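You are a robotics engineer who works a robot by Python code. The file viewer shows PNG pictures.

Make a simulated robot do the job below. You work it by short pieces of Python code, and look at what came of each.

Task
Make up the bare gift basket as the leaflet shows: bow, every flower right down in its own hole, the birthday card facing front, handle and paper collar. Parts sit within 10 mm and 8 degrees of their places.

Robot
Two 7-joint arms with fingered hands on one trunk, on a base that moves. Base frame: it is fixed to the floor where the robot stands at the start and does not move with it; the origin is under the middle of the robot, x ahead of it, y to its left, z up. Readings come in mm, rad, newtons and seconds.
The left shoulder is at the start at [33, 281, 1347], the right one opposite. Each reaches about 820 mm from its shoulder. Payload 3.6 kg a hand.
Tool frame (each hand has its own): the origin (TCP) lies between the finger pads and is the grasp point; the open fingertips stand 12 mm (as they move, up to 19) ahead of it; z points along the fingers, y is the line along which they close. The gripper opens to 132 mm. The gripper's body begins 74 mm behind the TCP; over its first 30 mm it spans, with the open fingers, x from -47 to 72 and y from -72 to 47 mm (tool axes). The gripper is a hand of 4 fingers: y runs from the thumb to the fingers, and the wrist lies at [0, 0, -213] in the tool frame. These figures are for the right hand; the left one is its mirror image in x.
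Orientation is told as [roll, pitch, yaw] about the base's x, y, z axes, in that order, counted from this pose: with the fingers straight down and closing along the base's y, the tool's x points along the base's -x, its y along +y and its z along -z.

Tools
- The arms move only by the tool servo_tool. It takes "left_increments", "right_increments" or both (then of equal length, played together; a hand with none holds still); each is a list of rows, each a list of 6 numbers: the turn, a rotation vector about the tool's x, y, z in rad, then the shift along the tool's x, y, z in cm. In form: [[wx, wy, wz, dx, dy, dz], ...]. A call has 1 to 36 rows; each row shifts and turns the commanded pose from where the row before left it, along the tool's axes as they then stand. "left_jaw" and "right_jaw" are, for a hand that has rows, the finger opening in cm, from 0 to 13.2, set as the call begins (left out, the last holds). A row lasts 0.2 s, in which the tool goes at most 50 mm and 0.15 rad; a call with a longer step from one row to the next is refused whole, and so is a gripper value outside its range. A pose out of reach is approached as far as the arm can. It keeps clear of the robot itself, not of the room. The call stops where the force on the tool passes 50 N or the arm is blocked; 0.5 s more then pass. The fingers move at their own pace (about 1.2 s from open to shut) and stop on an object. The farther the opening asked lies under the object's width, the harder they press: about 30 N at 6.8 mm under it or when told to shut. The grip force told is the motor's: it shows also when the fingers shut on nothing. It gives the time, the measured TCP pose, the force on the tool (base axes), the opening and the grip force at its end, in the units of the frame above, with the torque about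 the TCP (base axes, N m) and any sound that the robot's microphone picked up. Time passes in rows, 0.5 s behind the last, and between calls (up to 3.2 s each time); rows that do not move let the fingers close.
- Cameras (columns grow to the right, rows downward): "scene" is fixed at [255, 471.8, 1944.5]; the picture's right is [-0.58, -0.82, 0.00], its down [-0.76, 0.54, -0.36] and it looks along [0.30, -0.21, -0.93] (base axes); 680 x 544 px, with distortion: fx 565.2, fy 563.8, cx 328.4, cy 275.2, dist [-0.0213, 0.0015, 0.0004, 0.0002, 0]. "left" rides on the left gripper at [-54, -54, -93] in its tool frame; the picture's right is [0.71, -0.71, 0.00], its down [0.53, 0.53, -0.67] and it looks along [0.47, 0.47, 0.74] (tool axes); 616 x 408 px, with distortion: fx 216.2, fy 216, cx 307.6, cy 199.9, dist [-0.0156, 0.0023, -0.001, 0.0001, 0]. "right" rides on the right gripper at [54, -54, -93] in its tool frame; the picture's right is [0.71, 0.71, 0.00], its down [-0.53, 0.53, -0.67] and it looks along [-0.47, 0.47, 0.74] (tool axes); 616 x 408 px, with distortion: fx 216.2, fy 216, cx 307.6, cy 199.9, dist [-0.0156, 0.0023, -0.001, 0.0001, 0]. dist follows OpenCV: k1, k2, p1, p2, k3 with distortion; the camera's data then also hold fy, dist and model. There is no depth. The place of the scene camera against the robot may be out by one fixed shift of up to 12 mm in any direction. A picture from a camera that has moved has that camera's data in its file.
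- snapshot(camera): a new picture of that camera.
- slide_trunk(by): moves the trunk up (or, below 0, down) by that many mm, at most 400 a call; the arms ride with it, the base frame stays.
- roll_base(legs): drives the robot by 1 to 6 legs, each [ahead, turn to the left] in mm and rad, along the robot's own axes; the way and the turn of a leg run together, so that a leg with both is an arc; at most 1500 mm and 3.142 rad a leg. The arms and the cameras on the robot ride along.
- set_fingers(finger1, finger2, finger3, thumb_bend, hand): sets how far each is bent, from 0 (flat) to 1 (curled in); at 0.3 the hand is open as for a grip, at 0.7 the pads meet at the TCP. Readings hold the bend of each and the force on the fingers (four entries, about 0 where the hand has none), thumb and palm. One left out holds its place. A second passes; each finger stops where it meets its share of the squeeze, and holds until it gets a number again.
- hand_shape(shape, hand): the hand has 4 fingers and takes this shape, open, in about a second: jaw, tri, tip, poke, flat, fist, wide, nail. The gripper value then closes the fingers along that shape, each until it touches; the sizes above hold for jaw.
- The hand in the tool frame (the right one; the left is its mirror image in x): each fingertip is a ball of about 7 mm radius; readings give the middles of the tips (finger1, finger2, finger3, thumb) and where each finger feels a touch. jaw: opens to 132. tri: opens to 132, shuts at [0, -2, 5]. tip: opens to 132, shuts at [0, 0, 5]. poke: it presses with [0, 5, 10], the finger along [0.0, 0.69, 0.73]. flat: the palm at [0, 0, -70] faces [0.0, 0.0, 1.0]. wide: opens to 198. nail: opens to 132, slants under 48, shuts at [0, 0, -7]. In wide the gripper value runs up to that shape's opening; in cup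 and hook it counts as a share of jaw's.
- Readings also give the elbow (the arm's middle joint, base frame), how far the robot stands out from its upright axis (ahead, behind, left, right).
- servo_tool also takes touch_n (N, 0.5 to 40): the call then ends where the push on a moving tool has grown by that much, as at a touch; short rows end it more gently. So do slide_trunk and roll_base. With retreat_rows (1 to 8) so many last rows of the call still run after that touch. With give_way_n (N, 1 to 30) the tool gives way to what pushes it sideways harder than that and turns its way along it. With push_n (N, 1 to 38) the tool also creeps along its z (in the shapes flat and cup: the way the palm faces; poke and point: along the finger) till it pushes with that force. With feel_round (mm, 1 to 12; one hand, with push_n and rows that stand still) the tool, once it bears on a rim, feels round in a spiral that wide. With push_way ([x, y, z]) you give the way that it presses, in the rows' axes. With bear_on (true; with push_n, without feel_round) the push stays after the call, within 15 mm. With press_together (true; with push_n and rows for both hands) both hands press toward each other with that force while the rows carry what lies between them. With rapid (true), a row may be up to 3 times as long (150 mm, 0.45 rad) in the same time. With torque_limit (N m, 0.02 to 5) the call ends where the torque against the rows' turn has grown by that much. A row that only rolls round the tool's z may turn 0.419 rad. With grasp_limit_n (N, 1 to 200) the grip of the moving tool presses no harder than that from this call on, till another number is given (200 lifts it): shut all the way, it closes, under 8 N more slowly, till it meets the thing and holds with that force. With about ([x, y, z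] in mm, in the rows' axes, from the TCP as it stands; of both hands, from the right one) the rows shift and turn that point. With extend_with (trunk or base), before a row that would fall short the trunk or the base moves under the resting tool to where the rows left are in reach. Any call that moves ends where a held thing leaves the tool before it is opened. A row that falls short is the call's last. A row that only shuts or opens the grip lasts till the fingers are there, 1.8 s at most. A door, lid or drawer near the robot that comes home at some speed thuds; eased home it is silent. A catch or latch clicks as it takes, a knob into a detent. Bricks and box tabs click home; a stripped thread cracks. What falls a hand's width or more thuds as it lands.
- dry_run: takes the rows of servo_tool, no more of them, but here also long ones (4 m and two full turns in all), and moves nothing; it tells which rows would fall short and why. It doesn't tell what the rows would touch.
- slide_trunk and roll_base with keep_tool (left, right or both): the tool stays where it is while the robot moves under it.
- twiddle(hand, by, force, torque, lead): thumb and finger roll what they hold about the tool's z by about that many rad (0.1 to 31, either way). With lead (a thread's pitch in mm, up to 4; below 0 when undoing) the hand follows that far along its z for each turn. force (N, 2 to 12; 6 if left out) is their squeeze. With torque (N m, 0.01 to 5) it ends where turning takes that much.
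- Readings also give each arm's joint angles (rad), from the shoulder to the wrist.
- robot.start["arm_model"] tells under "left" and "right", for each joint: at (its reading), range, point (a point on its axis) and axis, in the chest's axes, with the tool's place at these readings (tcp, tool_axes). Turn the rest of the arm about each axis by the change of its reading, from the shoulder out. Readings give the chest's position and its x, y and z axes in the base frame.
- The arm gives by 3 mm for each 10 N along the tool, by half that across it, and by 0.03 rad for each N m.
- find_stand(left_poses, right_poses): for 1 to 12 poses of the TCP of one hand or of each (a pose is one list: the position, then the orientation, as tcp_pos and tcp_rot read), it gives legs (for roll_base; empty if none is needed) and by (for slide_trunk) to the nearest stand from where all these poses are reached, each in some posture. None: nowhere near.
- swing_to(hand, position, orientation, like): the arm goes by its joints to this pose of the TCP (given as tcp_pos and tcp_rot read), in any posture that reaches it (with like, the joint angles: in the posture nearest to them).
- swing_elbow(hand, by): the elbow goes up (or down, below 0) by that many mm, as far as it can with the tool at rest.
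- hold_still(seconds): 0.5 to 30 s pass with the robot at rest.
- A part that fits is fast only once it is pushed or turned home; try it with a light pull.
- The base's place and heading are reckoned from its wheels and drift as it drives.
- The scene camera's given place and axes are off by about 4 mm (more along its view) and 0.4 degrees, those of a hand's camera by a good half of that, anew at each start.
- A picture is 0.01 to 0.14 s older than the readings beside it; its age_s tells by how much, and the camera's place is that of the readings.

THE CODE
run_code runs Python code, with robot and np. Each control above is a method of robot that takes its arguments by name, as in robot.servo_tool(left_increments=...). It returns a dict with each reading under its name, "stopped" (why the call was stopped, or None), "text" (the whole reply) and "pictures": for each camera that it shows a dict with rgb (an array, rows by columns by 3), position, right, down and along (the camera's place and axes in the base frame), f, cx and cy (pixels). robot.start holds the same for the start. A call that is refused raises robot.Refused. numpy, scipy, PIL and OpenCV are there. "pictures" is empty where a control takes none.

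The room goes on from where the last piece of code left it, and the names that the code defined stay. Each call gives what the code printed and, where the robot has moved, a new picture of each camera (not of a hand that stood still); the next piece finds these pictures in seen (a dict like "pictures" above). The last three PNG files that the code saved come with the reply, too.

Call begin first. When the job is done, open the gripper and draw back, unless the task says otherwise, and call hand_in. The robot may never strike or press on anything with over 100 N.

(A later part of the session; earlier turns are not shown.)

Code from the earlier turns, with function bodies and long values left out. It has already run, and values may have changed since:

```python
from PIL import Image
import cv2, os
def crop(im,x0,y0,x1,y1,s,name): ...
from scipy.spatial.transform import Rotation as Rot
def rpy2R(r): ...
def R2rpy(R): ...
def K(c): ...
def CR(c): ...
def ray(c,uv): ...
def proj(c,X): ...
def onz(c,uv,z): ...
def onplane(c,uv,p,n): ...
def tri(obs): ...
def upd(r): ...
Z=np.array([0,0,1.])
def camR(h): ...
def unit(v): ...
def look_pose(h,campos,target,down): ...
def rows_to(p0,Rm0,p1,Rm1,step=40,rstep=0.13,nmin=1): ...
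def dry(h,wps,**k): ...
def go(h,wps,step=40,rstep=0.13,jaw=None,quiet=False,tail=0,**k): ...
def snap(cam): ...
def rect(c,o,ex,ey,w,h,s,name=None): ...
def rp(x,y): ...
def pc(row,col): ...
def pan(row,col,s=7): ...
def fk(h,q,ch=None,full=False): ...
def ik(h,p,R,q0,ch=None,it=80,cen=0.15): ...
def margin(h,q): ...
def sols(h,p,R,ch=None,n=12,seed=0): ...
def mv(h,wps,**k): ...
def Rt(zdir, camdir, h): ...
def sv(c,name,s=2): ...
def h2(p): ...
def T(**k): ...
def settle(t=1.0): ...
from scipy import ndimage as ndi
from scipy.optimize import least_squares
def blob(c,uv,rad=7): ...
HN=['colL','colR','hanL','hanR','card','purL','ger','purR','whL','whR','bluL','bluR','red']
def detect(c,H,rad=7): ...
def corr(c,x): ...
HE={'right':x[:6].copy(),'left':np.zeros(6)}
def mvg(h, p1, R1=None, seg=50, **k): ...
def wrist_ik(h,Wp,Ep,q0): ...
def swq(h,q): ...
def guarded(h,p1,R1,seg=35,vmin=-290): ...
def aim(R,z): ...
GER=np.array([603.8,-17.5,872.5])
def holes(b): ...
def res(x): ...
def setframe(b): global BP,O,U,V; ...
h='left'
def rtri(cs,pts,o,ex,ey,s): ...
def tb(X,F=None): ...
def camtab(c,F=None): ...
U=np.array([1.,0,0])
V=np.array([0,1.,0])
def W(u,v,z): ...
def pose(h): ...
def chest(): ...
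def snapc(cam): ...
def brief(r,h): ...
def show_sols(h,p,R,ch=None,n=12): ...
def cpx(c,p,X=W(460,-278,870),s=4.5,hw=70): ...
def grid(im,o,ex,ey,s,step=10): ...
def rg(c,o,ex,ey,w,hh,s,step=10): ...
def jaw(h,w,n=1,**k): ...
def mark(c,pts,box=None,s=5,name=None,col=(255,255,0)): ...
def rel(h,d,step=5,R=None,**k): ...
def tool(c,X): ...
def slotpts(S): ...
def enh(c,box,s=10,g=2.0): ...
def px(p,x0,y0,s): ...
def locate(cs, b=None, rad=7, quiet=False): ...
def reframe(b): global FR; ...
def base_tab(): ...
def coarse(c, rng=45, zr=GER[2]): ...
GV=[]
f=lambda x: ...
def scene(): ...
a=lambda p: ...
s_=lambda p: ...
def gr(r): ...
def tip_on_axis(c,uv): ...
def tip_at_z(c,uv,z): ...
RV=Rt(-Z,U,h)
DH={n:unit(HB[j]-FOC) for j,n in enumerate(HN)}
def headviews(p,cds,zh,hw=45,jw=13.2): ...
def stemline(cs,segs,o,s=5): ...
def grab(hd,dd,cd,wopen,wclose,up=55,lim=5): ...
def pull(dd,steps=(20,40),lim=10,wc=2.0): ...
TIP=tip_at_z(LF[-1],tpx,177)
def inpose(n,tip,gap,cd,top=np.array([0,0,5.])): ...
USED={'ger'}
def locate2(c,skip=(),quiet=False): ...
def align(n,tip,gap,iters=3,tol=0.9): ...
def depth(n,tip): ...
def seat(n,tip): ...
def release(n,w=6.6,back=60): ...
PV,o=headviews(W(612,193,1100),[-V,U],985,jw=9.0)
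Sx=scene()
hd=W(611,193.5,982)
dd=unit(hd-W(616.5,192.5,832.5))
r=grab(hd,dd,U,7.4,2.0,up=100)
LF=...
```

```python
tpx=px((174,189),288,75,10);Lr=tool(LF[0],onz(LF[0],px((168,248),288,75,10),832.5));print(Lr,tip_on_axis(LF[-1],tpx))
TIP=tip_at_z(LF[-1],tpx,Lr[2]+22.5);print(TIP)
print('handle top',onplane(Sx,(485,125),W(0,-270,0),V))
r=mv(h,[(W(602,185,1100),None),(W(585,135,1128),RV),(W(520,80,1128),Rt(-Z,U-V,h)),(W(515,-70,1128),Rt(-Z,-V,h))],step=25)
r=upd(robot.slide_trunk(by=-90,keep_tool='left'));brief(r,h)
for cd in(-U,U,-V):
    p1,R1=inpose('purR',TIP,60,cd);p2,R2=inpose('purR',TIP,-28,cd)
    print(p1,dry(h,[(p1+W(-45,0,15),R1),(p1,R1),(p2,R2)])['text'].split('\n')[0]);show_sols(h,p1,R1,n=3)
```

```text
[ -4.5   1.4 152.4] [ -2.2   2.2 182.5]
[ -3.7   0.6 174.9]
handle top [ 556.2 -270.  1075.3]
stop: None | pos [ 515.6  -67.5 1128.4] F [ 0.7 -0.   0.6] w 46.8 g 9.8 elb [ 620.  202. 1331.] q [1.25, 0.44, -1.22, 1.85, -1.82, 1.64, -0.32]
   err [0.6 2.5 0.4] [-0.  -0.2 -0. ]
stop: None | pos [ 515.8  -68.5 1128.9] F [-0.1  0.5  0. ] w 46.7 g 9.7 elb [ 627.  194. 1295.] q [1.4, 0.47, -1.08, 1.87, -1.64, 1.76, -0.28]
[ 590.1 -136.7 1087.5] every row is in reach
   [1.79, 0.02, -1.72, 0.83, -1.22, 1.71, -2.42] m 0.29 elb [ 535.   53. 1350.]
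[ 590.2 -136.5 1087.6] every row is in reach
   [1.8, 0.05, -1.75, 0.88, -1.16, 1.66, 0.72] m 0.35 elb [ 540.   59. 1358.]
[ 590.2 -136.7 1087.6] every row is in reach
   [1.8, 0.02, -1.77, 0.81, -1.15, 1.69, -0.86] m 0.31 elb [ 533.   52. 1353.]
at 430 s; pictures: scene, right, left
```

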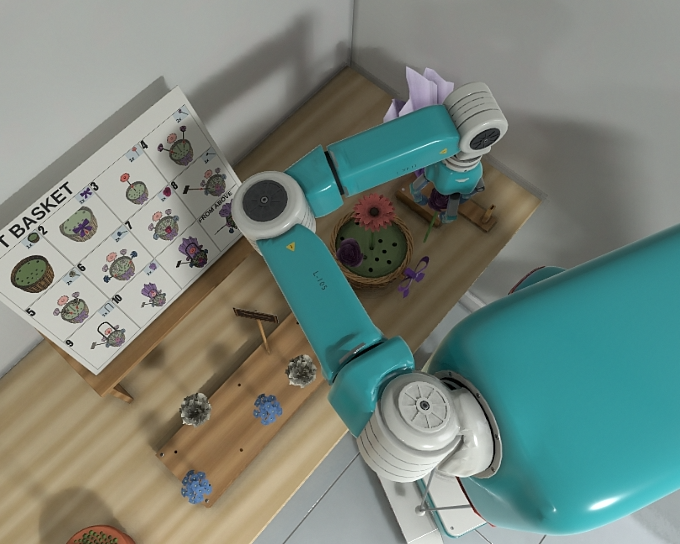

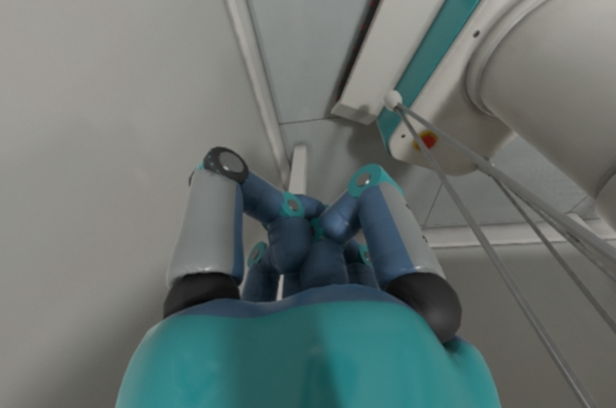

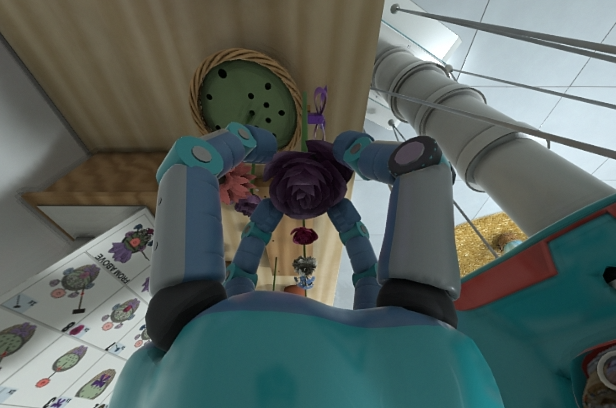

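```python
upd(robot.hand_shape(shape='jaw',hand='right'));upd(robot.servo_tool(right_increments=[[0]*6]*2,right_jaw=5.0))
def approach(n,tip,cd,pre=(),g1=60):
    p1,R1=inpose(n,tip,g1,cd);p2,R2=inpose(n,tip,20,cd)
    r=mv(h,[(p1+np.array(d_,float),R1) for d_ in pre]+[(p1,R1),(p2,R2)],step=20)
    c,b=align(n,tip,6)
    return c
def start_in(n,tip,c):
    r=rel(h,-DH[n]*15,step=2,touch_n=2.5);c2=depth(n,tip)
    x,y=proj(c,c['tp']+c['tR']@tip)[0].astype(int)
    Image.fromarray(np.hstack([enh(k,(x-30,y-30,x+30,y+30),9,1.8) for k in (c,c2)])).save('a.png');return r
c=approach('purR',TIP,-U,pre=[(-45,0,15)])
r=start_in('purR',TIP,c)
```

```text
stop: None | pos [ 592.8 -120.5 1052.3] F [-0.1  0.1  1.5] w 46.8 g 10.5 elb [ 554.   69. 1316.] q [1.66, 0.07, -1.6, 0.93, -1.41, 1.74, -2.35]
   err [0.9 0.2 1.4] [ 0.1 -0.2  0.2]
basket off [-2.1  2.2 -0. ] yaw 1.51 4 med 0.07
  lateral [-2.9  0.9  0.2] gap 22.2
basket off [ 0.7  0.6 -1. ] yaw 0.05 7 med 0.06
  lateral [ 1.2 -1.5 -0.6] gap 5.1
basket off [-0.2  1.2  0.9] yaw 0.19 7 med 0.07
  lateral [0.8 1.2 0.6] gap 5.7
basket off [-1.1  1.1 -0.8] yaw 0.07 7 med 0.09
  lateral [-3.1 -1.1 -0.7] gap 6.9
stop: None | pos [ 594.9 -106.6 1023.9] F [-0.3  1.2 -0.4] w 46.9 g 9.9 elb [ 561.   81. 1304.] q [1.61, 0.09, -1.63, 0.99, -1.44, 1.69, -2.32]
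   err [-0.2  1.1 -0.9] [ 0.   0.2 -0.1]
  depth 9.8 lat [1.9 1.4 0.7] basket [-0.5  1.4 -0.2]
at 445 s; pictures: scene, right, left, a.png
```

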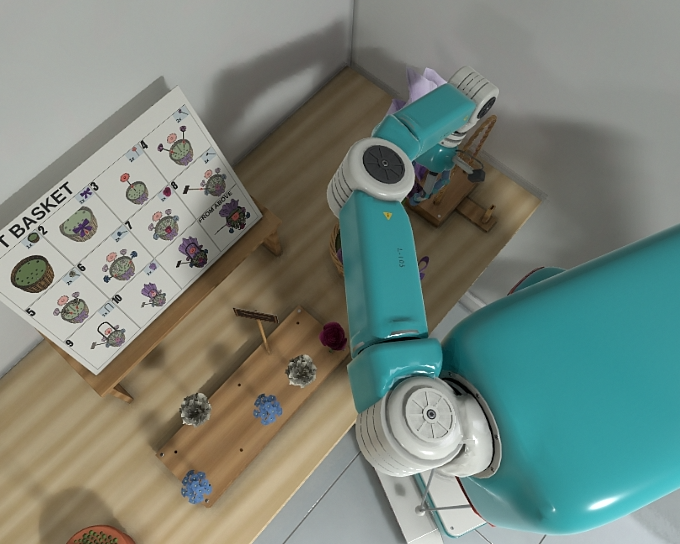

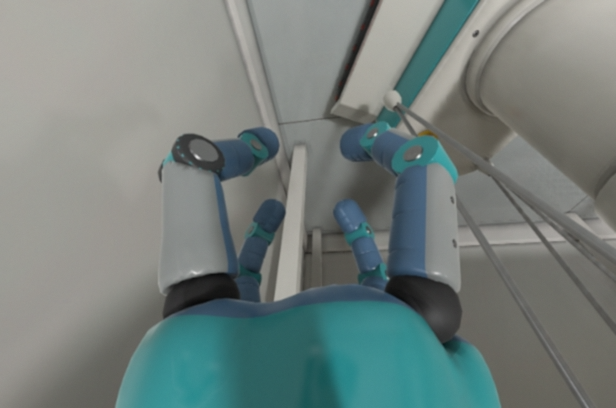

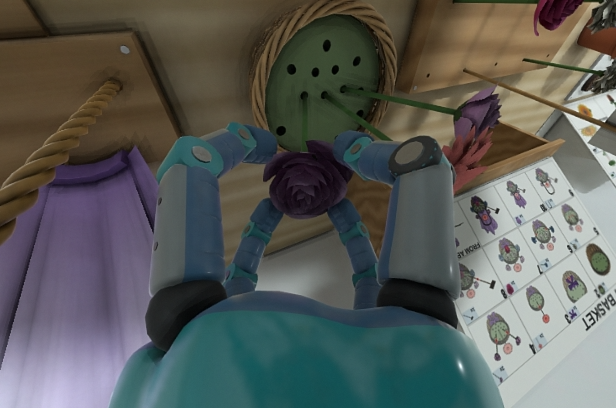

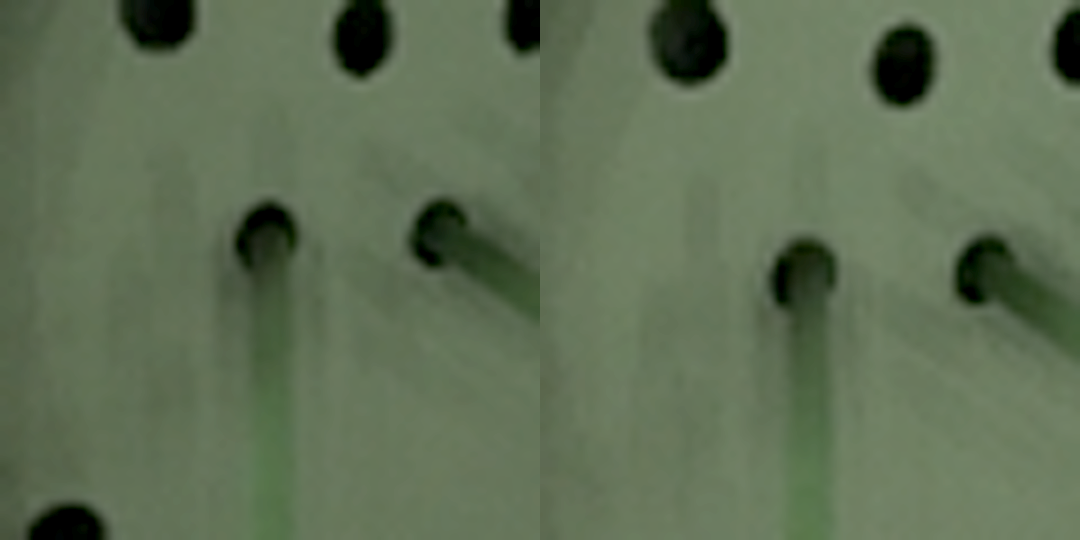

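```python
for k in LF+PV+GV+[c]: print(tool(k,k['position']),np.degrees(Rot.from_matrix((k['tR'].T@CR(k))@camR(h).T).as_rotvec()).round(2).tolist())
c=seat('purR',TIP)
```

```text
[-54.1 -53.9 -93.6] [-0.05, -0.13, -0.03]
[-53.3 -55.5 -92.6] [-0.08, -0.11, 0.0]
[-53.7 -54.9 -92.1] [-0.17, -0.09, -0.03]
[-53.8 -54.1 -91.7] [-0.24, -0.02, 0.12]
[-53.5 -54.4 -91.7] [-0.0, 0.03, -0.11]
[-53.4 -54.1 -94. ] [-0.04, -0.06, 0.01]
[-53.  -53.2 -92. ] [-0.02, 0.01, -0.14]
[-53.4 -55.4 -91.5] [-0.09, 0.08, 0.01]
[-53.9 -53.4 -91.4] [0.02, 0.13, 0.01]
[-55.4 -55.4 -91.3] [-0.03, -0.06, 0.12]
stop: stopped in row 10 (left hand): the force on the tool changed by as much as was asked; the commanded pose now lies on the row's line, as far along as the tool got | pos [ 595.   -99.9 1006.1] F [-0.7 -0.8  2.3] w 47.2 g 10.1 elb [ 566.   83. 1294.] q [1.58, 0.1, -1.65, 1.0, -1.45, 1.66, -2.31]
   err [-1.2 -5.3  9.7] [0. 0. 0.]
  depth 29.2 lat [0.1 0.5 0.2] basket [0.5 1.2 0.2]
stop: stopped in row 5 (left hand): the force on the tool changed by as much as was asked; the commanded pose now lies on the row's line, as far along as the tool got | pos [ 595.1  -99.7 1006. ] F [-0.6 -1.6  2.9] w 47.3 g 10.2 elb [ 567.   84. 1295.] q [1.57, 0.1, -1.65, 1.01, -1.45, 1.66, -2.31]
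   err [-0.2 -2.9  7.2] [-0.   0.   0.1]
  depth 29.4 lat [0.  0.7 0.3] basket [0.5 1.1 0.2]
 w 47.3 tips [[-30.2, -0.2, 5.1], [0.4, 30.6, 5.7], [29.0, 0.7, 5.9], [0.9, -28.9, 5.4]] 
 F [9.7, 9.5, 8.7, 0.0, 9.6, 0.0] touch [[-25.5, 1.0, 3.9], [-0.7, 26.1, 4.5], [25.2, -1.1, 4.0], [0.7, -25.5, 4.6]]
at 449 s; pictures: scene, left
```

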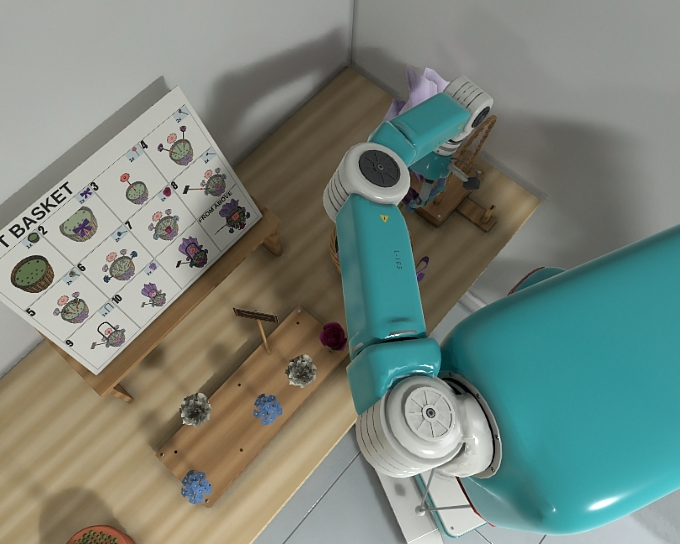

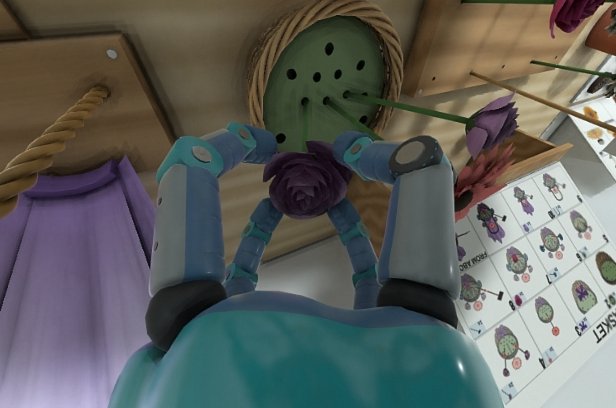

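```python
MP=np.array([-53.7,-54.4,-92.3]);MR=Rot.from_rotvec(np.radians([-.07,-.03,0])).as_matrix()@camR('left')
def snapc(cam):
    c=camtab(corr(snap(cam),HE[cam]))
    if cam=='left': c['tR']=CR(c)@MR.T;c['tp']=c['position']-c['tR']@MP
    else: c['tp'],c['tR']=pose(cam)
    return c
release('purR')
r=mv(h,[(W(560,-110,1115),Rt(-Z,-U-V*.8,h)),(W(570,-30,1130),Rt(-Z,-V,h))])
r=upd(robot.slide_trunk(by=90,keep_tool='left'));brief(r,h)
r=mv(h,[(W(620,200,1130),RV),(W(615,449,1130),RV)],jaw=13.2)
PV,o=headviews(W(615,449,1035),[V,-V,U],975)
```

```text
stop: None | pos [ 594.6  -99.3 1007. ] F [ 0.3 -0.2  0. ] w 65.8 g 0.1 elb [ 567.   86. 1294.] q [1.57, 0.1, -1.65, 1.01, -1.45, 1.66, -2.31]
stop: None | pos [ 591.6 -123.6 1062.6] F [-0.1 -0.8  0. ] w 65.8 g 0.1 elb [ 554.   68. 1321.] q [1.67, 0.06, -1.59, 0.92, -1.4, 1.75, -2.36]
   err [-0.2 -0.4  0.7] [0. 0. 0.]
stop: None | pos [ 570.1  -31.4 1130.4] F [ 0.5  0.2 -0.1] w 65.9 g 0.0 elb [ 633.  248. 1398.] q [1.71, 0.74, -1.49, 1.89, -1.38, 1.36, -0.47]
   err [ 0.1 -1.4  0.4] [ 0.   0.  -0.3]
stop: None | pos [ 570.4  -31.4 1130. ] F [ 1.  -0.2 -0.2] w 65.9 g 0.2 elb [ 637.  235. 1438.] q [1.57, 0.67, -1.6, 1.86, -1.56, 1.24, -0.44]
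stop: None | pos [ 615.6  450.4 1130.1] F [-0.3 -0.5  0.3] w 132.1 g 0.0 elb [ 411.  581. 1502.] q [1.28, 2.11, -1.85, 2.17, -1.51, 0.98, -0.11]
   err [0.6 1.4 0.1] [-0.1  0.2 -0. ]
stop: None | pos [ 614.4  449.1 1034.6] F [ 0.3 -0.1  0.4] w 132.1 g 0.0 elb [ 470.  563. 1474.] q [0.84, 1.87, -1.69, 2.05, -1.67, 0.69, 0.04]
at 476 s; pictures: scene, right, left, a.png
```

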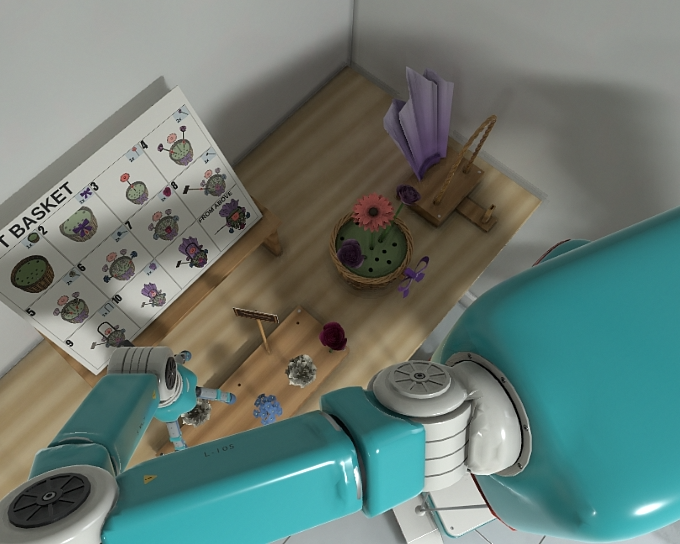

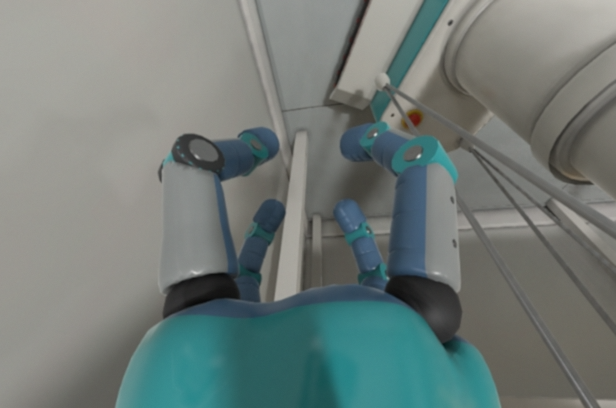

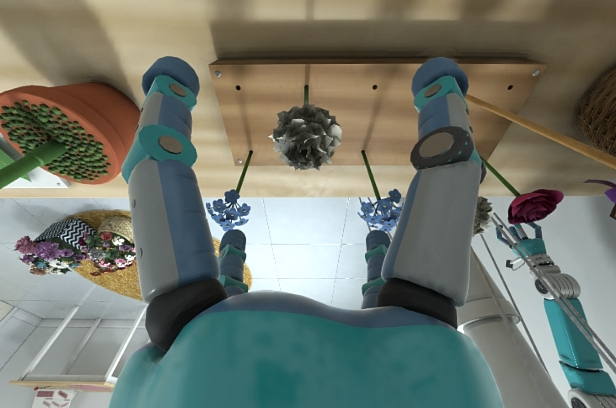

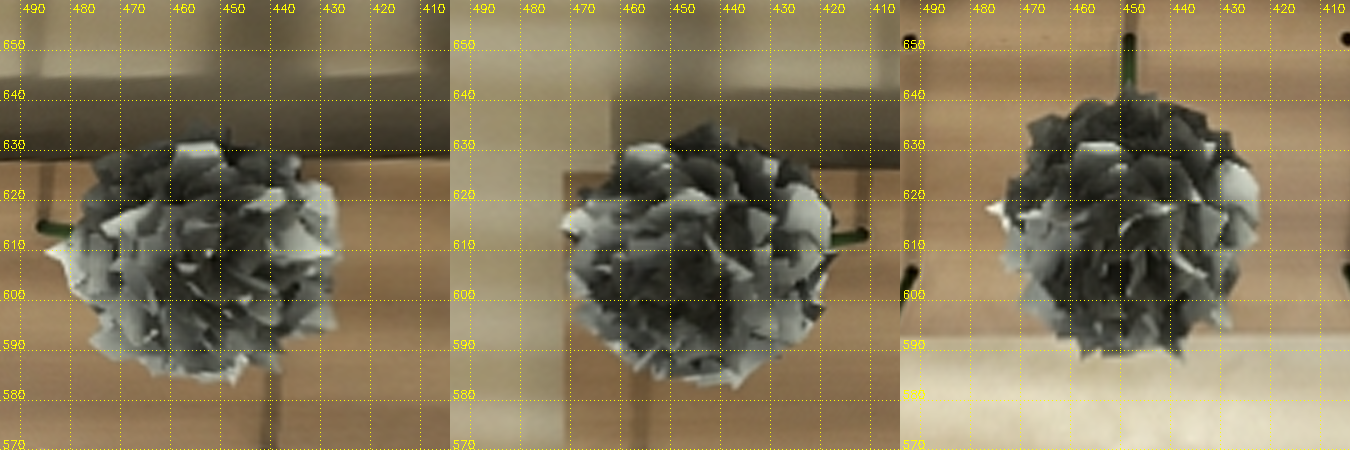

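```python
hd,e=rtri(PV,[(200,257),(247,257),(225,226)],o,-V,-U,5);print(hd,e)
ft=np.mean([onz(c,proj(c,o-V*p[0]/5-U*p[1]/5)[0],832.5) for c,p in zip(PV,[(43,227),(412,234),(229,40)])],0);print(ft)
hd[2]=966;dd=unit(hd-ft)
r=grab(hd,dd,U,7.6,2.0,up=62)
```

```text
[608.5 449.3 964.1] [0.5 0.5 0.7]
[614.5 449.  832.5]
stop: None | pos [607.4 449.5 970.1] F [-1.6 -0.3 -0.3] w 76.2 g 0.1 elb [ 498.  553. 1435.] q [0.78, 1.72, -1.81, 1.97, -1.96, 0.52, 0.3]
   err [-0.9  0.2 -0.9] [ 0.3 -0.1  0.1]
stop: None | pos [607.5 449.5 970.3] F [-0.4  0.3  0. ] w 23.3 g 3.4 elb [ 498.  553. 1435.] q [0.78, 1.72, -1.81, 1.97, -1.96, 0.52, 0.3]
 w 23.3 tips [[-14.3, -0.4, 3.4], [-0.9, 14.7, 3.4], [13.9, -0.4, 3.6], [0.1, -15.6, 4.7]] 
 F [0.5, 1.1, 0.6, 0.1, 1.3, 0.0] touch [None, [0.0, 25.7, -10.8], [23.4, 1.3, -11.1], [-0.4, -21.1, -10.3]]
at 483 s; pictures: scene, left
```

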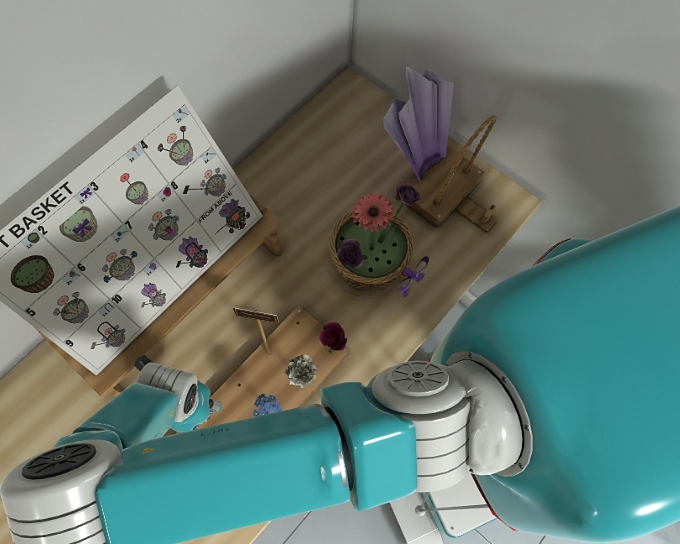

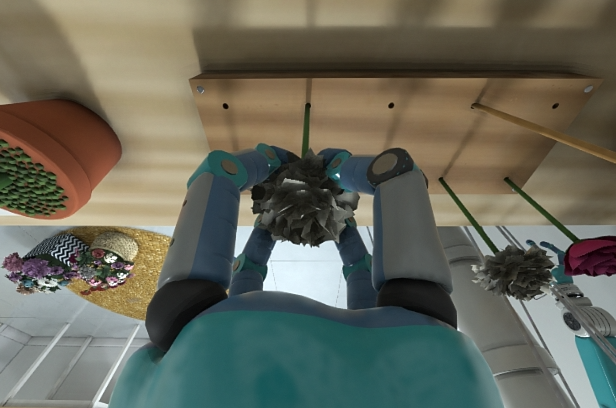

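```python
c1=snapc(h)
r=jaw(h,7.0,4);c2=snapc(h);r=rel(h,dd*12.5,quiet=True);r=jaw(h,3.6,8,grasp_limit_n=5);brief(r,h);gr(r);c3=snapc(h)
Image.fromarray(np.hstack([enh(c,(230,90,390,260),3,1.3) for c in (c1,c2,c3)])).save('a.png')
```

```text
stop: None | pos [608.8 449.2 982.8] F [-0.4  0.3 -0.2] w 44.6 g 4.8 elb [ 493.  554. 1444.] q [0.8, 1.75, -1.8, 2.0, -1.92, 0.53, 0.25]
 w 44.6 tips [[-27.6, -0.5, 5.3], [0.0, 28.9, 4.2], [29.3, 0.1, 5.1], [0.3, -27.3, 5.4]] 
 F [3.4, 4.0, 3.8, 0.0, 3.9, 0.0] touch [[-23.8, -0.6, 6.3], [0.7, 24.7, 6.1], [24.1, 1.4, 6.1], [-0.9, -24.1, 6.0]]
at 488 s; pictures: scene, left, a.png
```

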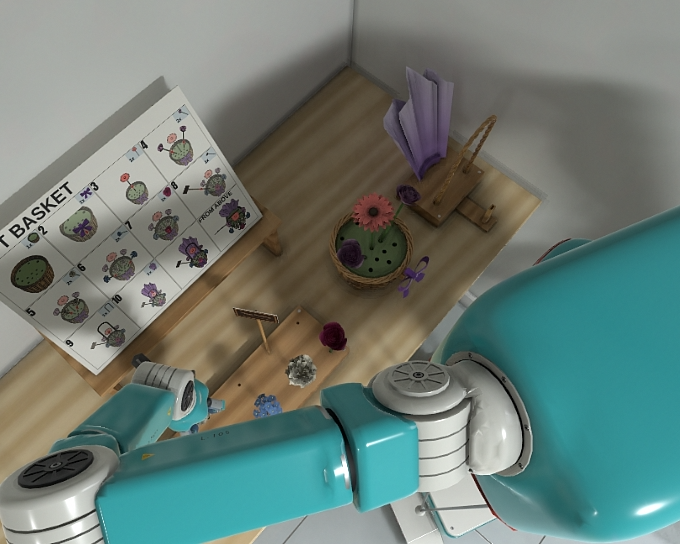

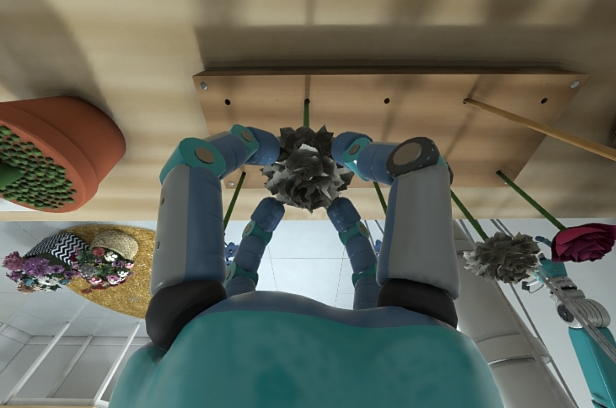

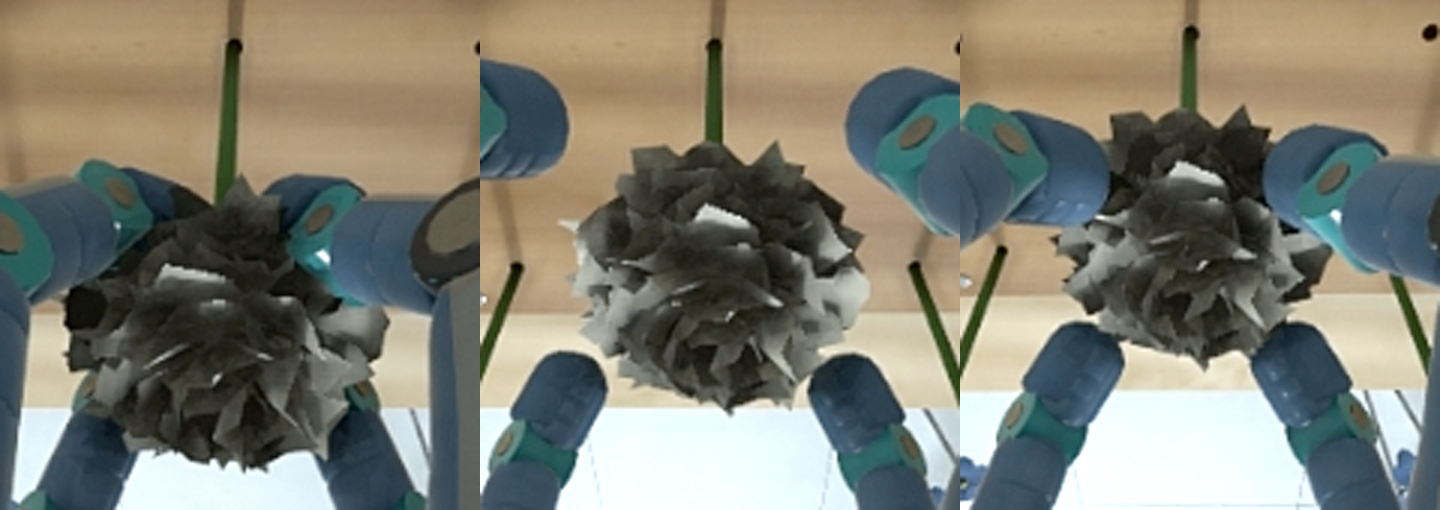

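```python
def sq(r):
    t=r.get('left_touch');f=r['left_fingertips']
    if not t or any(a is None for a in t): return 99
    return float(np.mean([a[2]-b[2] for a,b in zip(t,f)]))
r=jaw(h,6.2,3);r=rel(h,-dd*4.0,quiet=True);r=jaw(h,3.6,6,grasp_limit_n=5);brief(r,h);gr(r);print(sq(r))
if abs(sq(r))<0.9: LF=pull(dd,wc=3.0)
```

```text
stop: None | pos [608.  449.7 980.8] F [ 0.7  0.7 -0.9] w 44.8 g 5.1 elb [ 496.  556. 1440.] q [0.8, 1.74, -1.8, 1.99, -1.92, 0.53, 0.26]
 w 44.8 tips [[-29.4, 0.0, 5.7], [-0.3, 28.9, 5.8], [28.4, -0.3, 5.2], [0.2, -28.2, 5.6]] 
 F [3.6, 4.4, 4.2, 0.0, 3.4, 0.0] touch [[-24.3, -1.7, 4.2], [0.9, 24.0, 5.7], [24.4, 1.6, 5.5], [-0.9, -23.9, 5.0]]
-0.47499999999999987
stop: None | pos [606.6 449.2 997.7] F [-0.2  0.   0.3] w 45.0 g 10.0 elb [ 487.  559. 1455.] q [0.82, 1.8, -1.78, 2.03, -1.88, 0.56, 0.21]
   err [-0.4 -0.6 -3.1] [0. 0. 0.]
stop: None | pos [ 605.9  451.2 1038.5] F [ 0.1  0.9 -0.6] w 45.0 g 10.0 elb [ 462.  565. 1483.] q [0.85, 1.92, -1.74, 2.12, -1.79, 0.63, 0.13]
   err [1.1 1.9 0.8] [0. 0. 0.]
 w 45.0 tips [[-27.8, -0.1, 4.0], [-0.4, 28.2, 4.8], [28.4, -0.3, 5.2], [0.2, -28.2, 5.6]] 
 F [7.6, 8.6, 7.9, 0.0, 8.1, 0.0] touch [[-24.8, -0.4, 3.5], [1.1, 24.3, 5.0], [23.4, 1.3, 3.8], [-1.2, -24.3, 3.9]]
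at 495 s; pictures: scene, left, a.png
```

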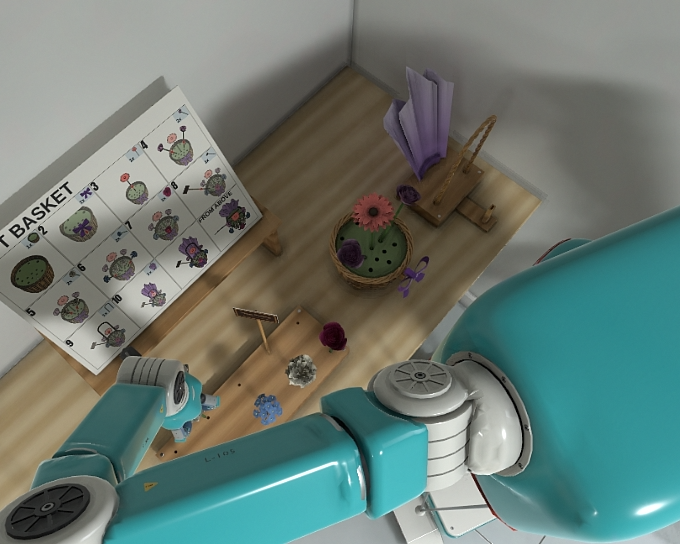

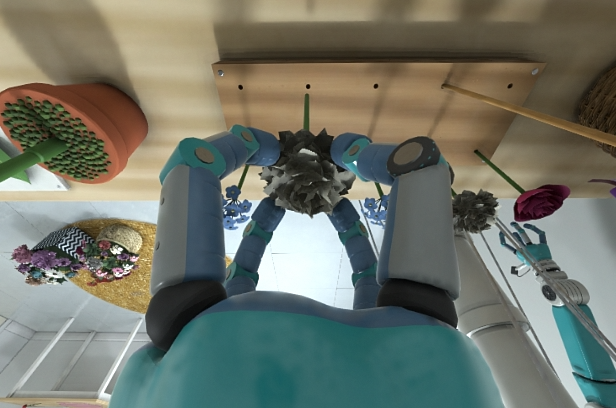

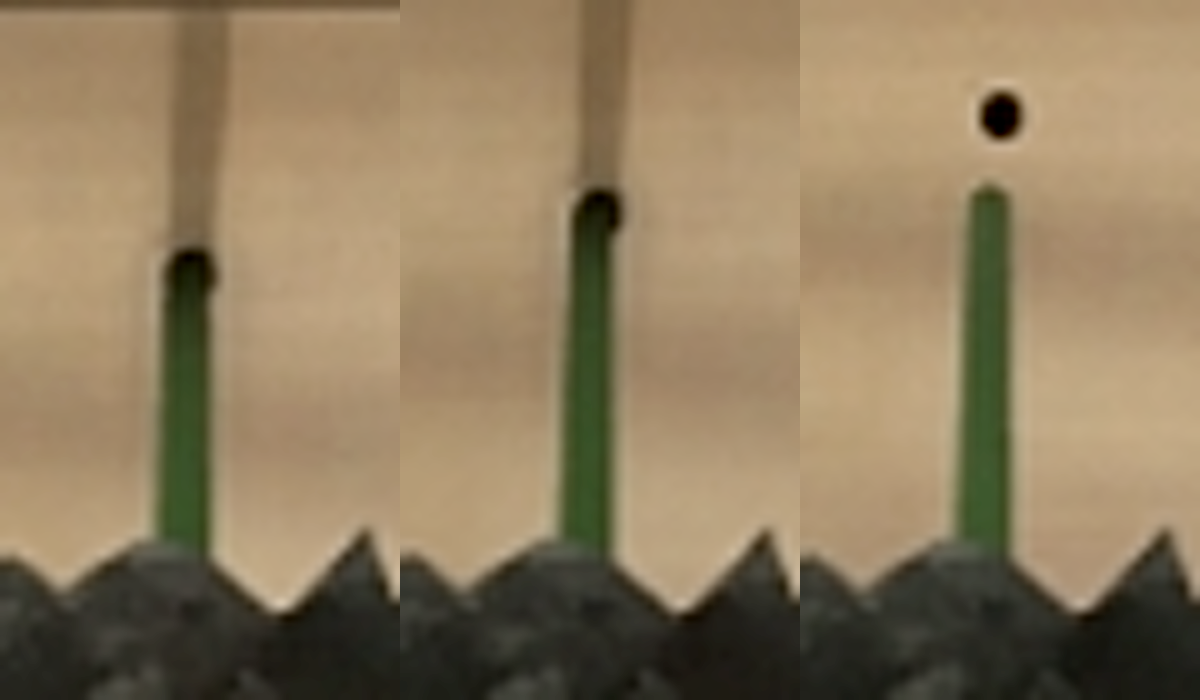

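```python
def settip(LF,hole,tip,dep=22.5):
    tpx=px(tip,288,75,10);Lr=tool(LF[0],onz(LF[0],px(hole,288,75,10),832.5))
    T_=tip_at_z(LF[-1],tpx,Lr[2]+dep);print(Lr,tip_on_axis(LF[-1],tpx),T_);return T_
TIP=settip(LF,(190,272),(189,204))
r=mv(h,[(W(605,450,1100),None),(W(695,430,1128),RV),(W(695,170,1128),RV),(W(585,135,1128),RV),(W(520,80,1128),Rt(-Z,U-V,h)),(W(510,-60,1128),Rt(-Z,-V,h))],step=25)
cd=DH['whR']*[1,1,0]
p1,R1=inpose('whR',TIP,55,cd);p2,R2=inpose('whR',TIP,-28,cd);print(p1,p2,dry(h,[(p1,R1),(p2,R2)])['text'].split('\n')[0])
c=approach('whR',TIP,cd,g1=55)
r=start_in('whR',TIP,c)
```

```text
[ -1.6  -0.3 147.4] [ -0.8   0.8 175.9] [ -2.   -0.4 169.9]
stop: None | pos [ 508.4  -59.9 1128.3] F [-0.2  0.1 -0.2] w 44.9 g 10.0 elb [ 627.  190. 1408.] q [1.52, 0.51, -1.5, 1.89, -1.64, 1.35, -0.24]
   err [-1.6  0.1  0.3] [ 0.1  0.2 -0. ]
[ 492.3  -72.  1075.6] [ 524.3  -56.4 1000.6] every row is in reach
stop: None | pos [ 505.8  -66.2 1042.5] F [-0.2 -0.6 -0.2] w 45.0 g 9.9 elb [ 569.   90. 1385.] q [1.59, 0.12, -1.82, 1.67, -1.83, 1.46, -1.1]
   err [-0.  -0.7 -1.5] [ 0.3 -0.   0. ]
basket off [ 1.6  1.5 -0.2] yaw 0.14 7 med 0.04
  lateral [ 1.6 -0.7  0.5] gap 20.7
basket off [2.6 0.5 0.1] yaw 0.12 7 med 0.07
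  lateral [0.  0.7 0.2] gap 6.2
stop: None | pos [ 520.2  -61.2 1016.3] F [0.  0.5 1. ] w 45.0 g 9.9 elb [ 572.   94. 1372.] q [1.54, 0.12, -1.87, 1.62, -1.87, 1.42, -1.12]
   err [ 0.6  1.9 -1.6] [ 0.1 -0.   0.2]
  depth 8.6 lat [-0.5 -0.2 -0.3] basket [ 3.3  0.1 -0.5]
at 511 s; pictures: scene, left, a.png
```

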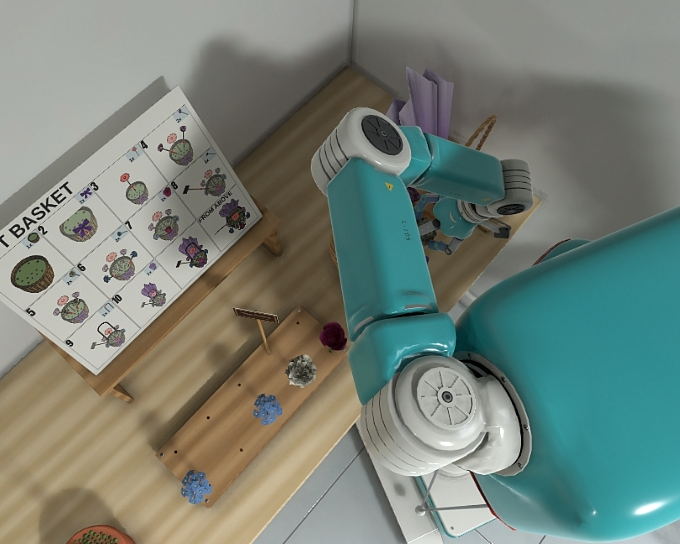

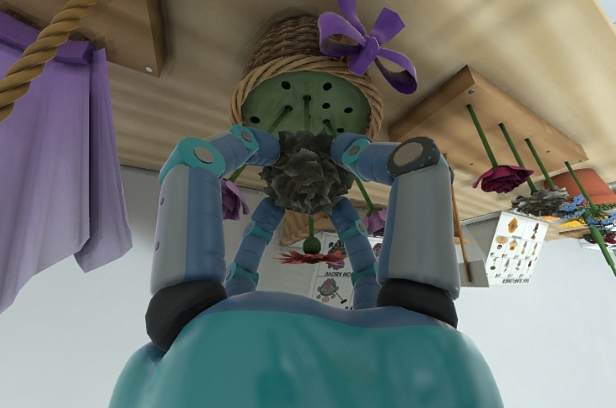

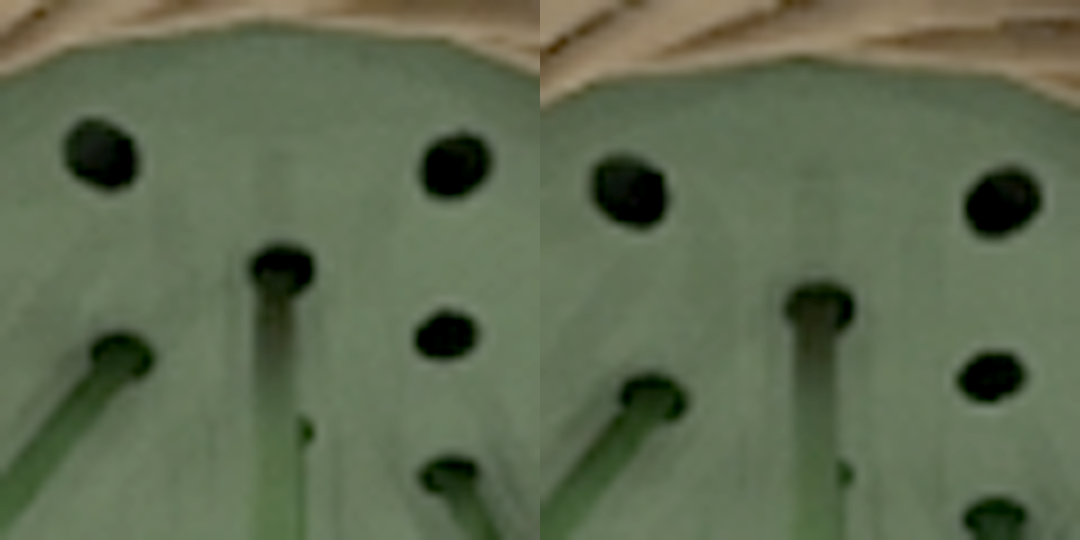

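```python
def depth(n,tip):
    global DEP
    j=HN.index(n);c=snapc(h);b=locate2(c,(n,),quiet=True);T_=c['tp']+c['tR']@tip;e=T_-holes(b)[j];DEP=-(e@DH[n])
    print('  depth %.1f'%DEP,'lat',e-DH[n]*(e@DH[n]),'basket',b[:3]-GER);return c
c=seat('whR',TIP)
if DEP>26:
    release('whR',w=6.4)
    r=mv(h,[(W(510,-50,1110),Rt(-Z,-V,h)),(W(540,100,1110),Rt(-Z,U-V,h))])
    print(dry(h,[(W(530,277,1100),RV),(W(525,277,975),RV)])['text'].split('\n')[0])
    show_sols(h,W(525,277,1100),RV,n=2)
```

```text
stop: stopped in row 11 (left hand): the force on the tool changed by as much as was asked; the commanded pose now lies on the row's line, as far along as the tool got | pos [528.  -57.9 999. ] F [-2.1  0.1  1.6] w 45.7 g 9.5 elb [ 573.   99. 1361.] q [1.51, 0.11, -1.9, 1.59, -1.9, 1.39, -1.13]
   err [-3.8 -2.3  9.8] [-0.1  0.  -0.1]
  depth 30.9 lat [-0.4 -0.5 -0.3] basket [1.  0.7 1.1]
stop: stopped in row 5 (left hand): the force on the tool changed by as much as was asked; the commanded pose now lies on the row's line, as far along as the tool got | pos [528.3 -57.6 998.8] F [-1.  -1.2  3.5] w 45.7 g 10.2 elb [ 573.   99. 1361.] q [1.51, 0.11, -1.9, 1.59, -1.9, 1.39, -1.13]
   err [-2.7 -1.3  7. ] [0. 0. 0.]
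  depth 31.0 lat [-0.3 -0.3 -0.2] basket [1.3 0.7 0.9]
 w 45.7 tips [[-27.8, -0.1, 4.0], [-0.4, 28.2, 4.8], [28.4, -0.3, 5.2], [0.3, -26.9, 3.6]] 
 F [8.8, 8.7, 9.3, 0.1, 9.3, 0.0] touch [[-23.9, -0.4, 4.1], [0.3, 23.9, 3.9], [23.9, 0.7, 4.2], [-0.3, -23.1, 4.0]]
stop: None | pos [528.4 -57.6 997.2] F [-0.6  0.7  0.1] w 63.4 g 0.0 elb [ 573.   99. 1361.] q [1.5, 0.11, -1.91, 1.59, -1.9, 1.39, -1.13]
stop: None | pos [ 504.5  -67.1 1052.1] F [-1.1 -0.4 -0.1] w 63.4 g 0.0 elb [ 569.   89. 1395.] q [1.61, 0.12, -1.81, 1.69, -1.81, 1.47, -1.09]
   err [-0.8  1.8  0.7] [ 0.  -0.1  0.1]
stop: None | pos [ 541.4   99.2 1109.7] F [-0.7  0.2 -0.1] w 63.4 g 0.1 elb [ 636.  363. 1409.] q [1.33, 1.02, -1.53, 2.31, -1.79, 1.3, 0.44]
   err [ 1.4 -0.8 -0.3] [-0.5  0.1 -0.2]
left hand would fall short: row 3 (row 3: joint 4, 6 at its end (1 is at the shoulder); short by 50.0 mm and 0.227 rad; another posture of the arm reaches the last pose; with extend_with the robot looks for a place from which the rows are in reach)
at 524 s; pictures: scene, left
```

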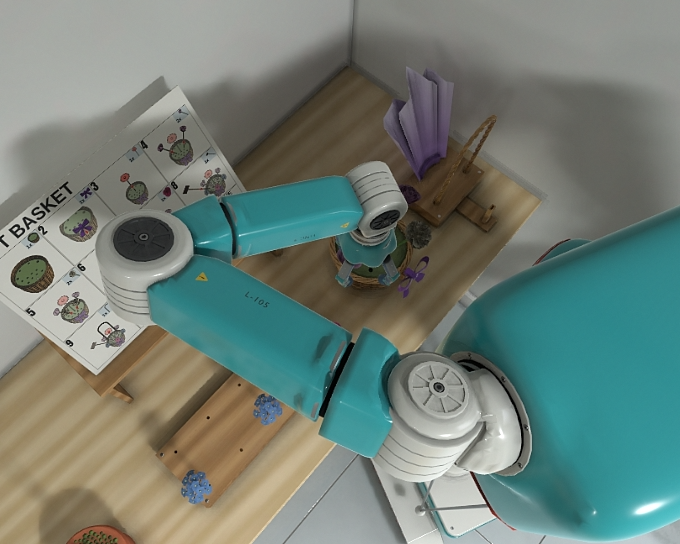

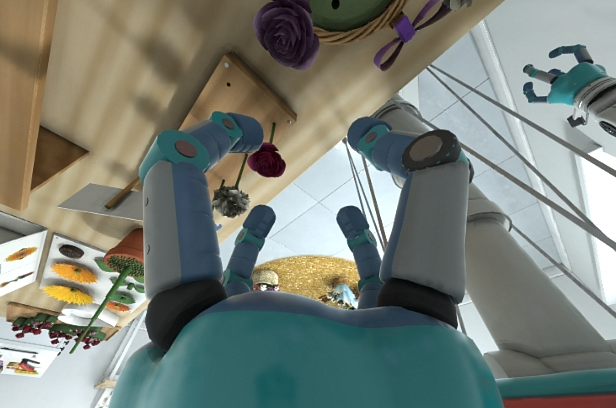

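```python
def relocate(views):
    cs=[]
    for p,cd in views:
        r=mv(h,[(p,Rt(-Z,cd,h))],quiet=True,tail=1,jaw=13.2);settle(0.7);cs.append(snapc(h))
    return cs
def locate3(cs,rng=30):
    idx=[j for j,n in enumerate(HN) if n not in USED];rs=[]
    for c in cs:
        g=c['rgb'][...,1].astype(np.float32);bg=cv2.GaussianBlur(g,(0,0),4);rs.append(np.clip((bg-cv2.GaussianBlur(g,(0,0),1.3))/(bg+5),-.3,.5))
    gg=np.array([(a,b_,0) for a in np.arange(-rng,rng+.1,1.5) for b_ in np.arange(-rng,rng+.1,1.5)]);best=(-9,None)
    for a in np.radians(np.arange(-4,4.1,1)):
        Hh=(holes(np.r_[GER,a])[idx][None]+gg[:,None]).reshape(-1,3);sc=0
        for c,resp in zip(cs,rs):
            P2=proj(c,Hh);sc=sc+ndi.map_coordinates(resp,[P2[:,1],P2[:,0]],order=1).reshape(len(gg),-1).sum(1)
        if sc.max()>best[0]: best=(sc.max(),np.r_[GER+gg[sc.argmax()],a])
    b=best[1]
    for thr in(3,1.8):
        obs=[]
        for c in cs:
            P2=proj(c,holes(b))
            for j in idx:
                q=blob(c,P2[j],6 if j in(2,3) else 5)
                if q is not None and np.linalg.norm(q-P2[j])<thr: obs.append((c,j,q))
        f=lambda x: np.concatenate([(proj(c,holes(x)[j])[0]-q)/0.5 for c,j,q in obs]+[[(x[2]-GER[2])/1.5,x[3]/0.05]])
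        s=least_squares(f,b,loss='soft_l1',x_scale='jac');b=s.x
    print('basket off',b[:3]-GER,'yaw %.2f'%np.degrees(b[3]),len(obs),'med %.2f'%(np.median(np.abs(s.fun))*.5));return b
r=mv(h,[(W(620,20,1130),RV)])
r=upd(robot.roll_base(legs=[[-110,0]]));print(r['stopped'],base_tab(),pose(h)[0])
cs=relocate([(W(625,-17,1095),U),(W(610,-30,1095),U-V)])
b=locate3(cs)
Image.fromarray(np.hstack([mark(c,holes(b),s=4) for c in cs])).save('a.png')
```

```text
stop: None | pos [ 618.7   20.3 1129.2] F [ 0.2 -0.4  0. ] w 63.4 g 0.1 elb [ 643.  302. 1407.] q [1.4, 0.84, -1.44, 1.88, -1.63, 1.36, 0.98]
   err [-1.3  0.3 -0.8] [ 0.2 -0.1  0.3]
None (array([ 75.8, 100.8]), np.float64(-24.634205827990073)) [ 519.6   67.6 1129.4]
basket off [-0.   0.1 -0. ] yaw 0.28 13 med 0.12
at 532 s; pictures: scene, right, left, a.png
```

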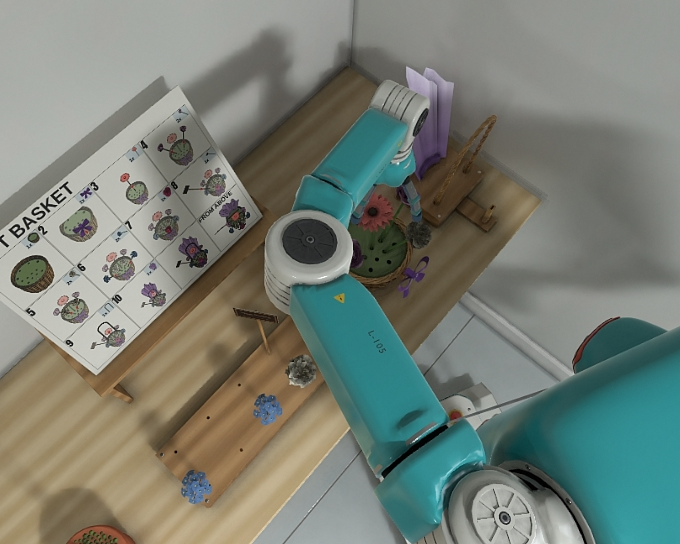

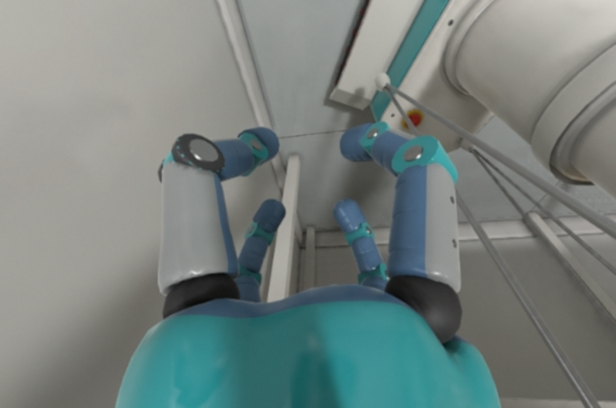

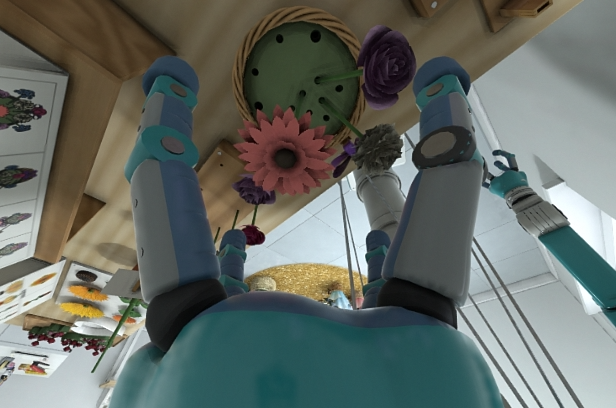

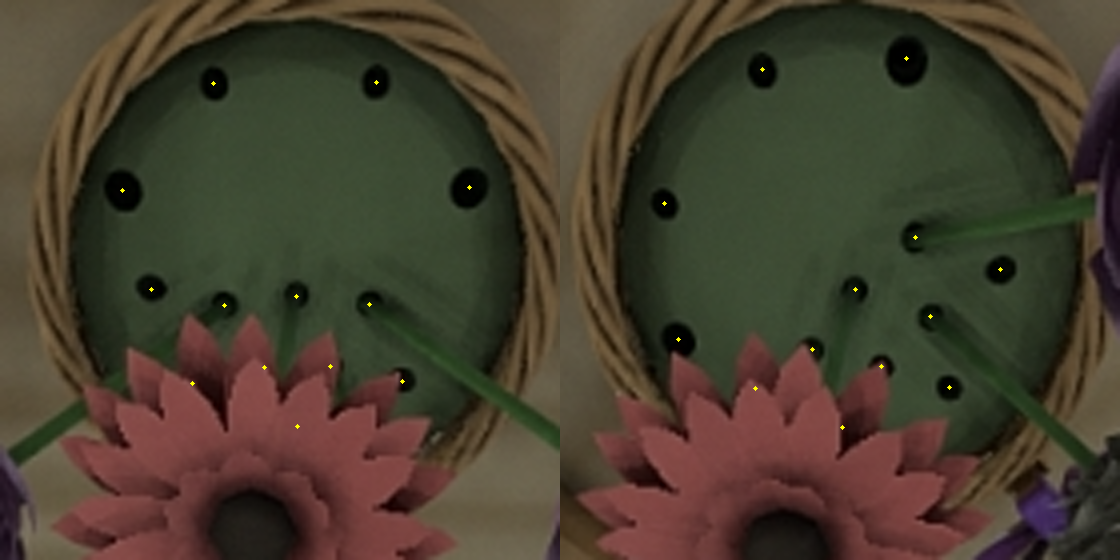

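```python
reframe(b)
r=mv(h,[(W(560,100,1110),Rt(-Z,-V,h))],quiet=True)
PV,o=headviews(W(523,277,1095),[-U,-V],965,jw=9.0)
```

```text
stop: None | pos [ 523.3  276.5 1094.5] F [0.5 0.4 0.1] w 89.4 g 0.1 elb [ 472.  537. 1431.] q [1.15, 1.47, -1.51, 2.24, -1.76, 1.15, -0.86]
at 541 s; pictures: scene, left, a.png
```

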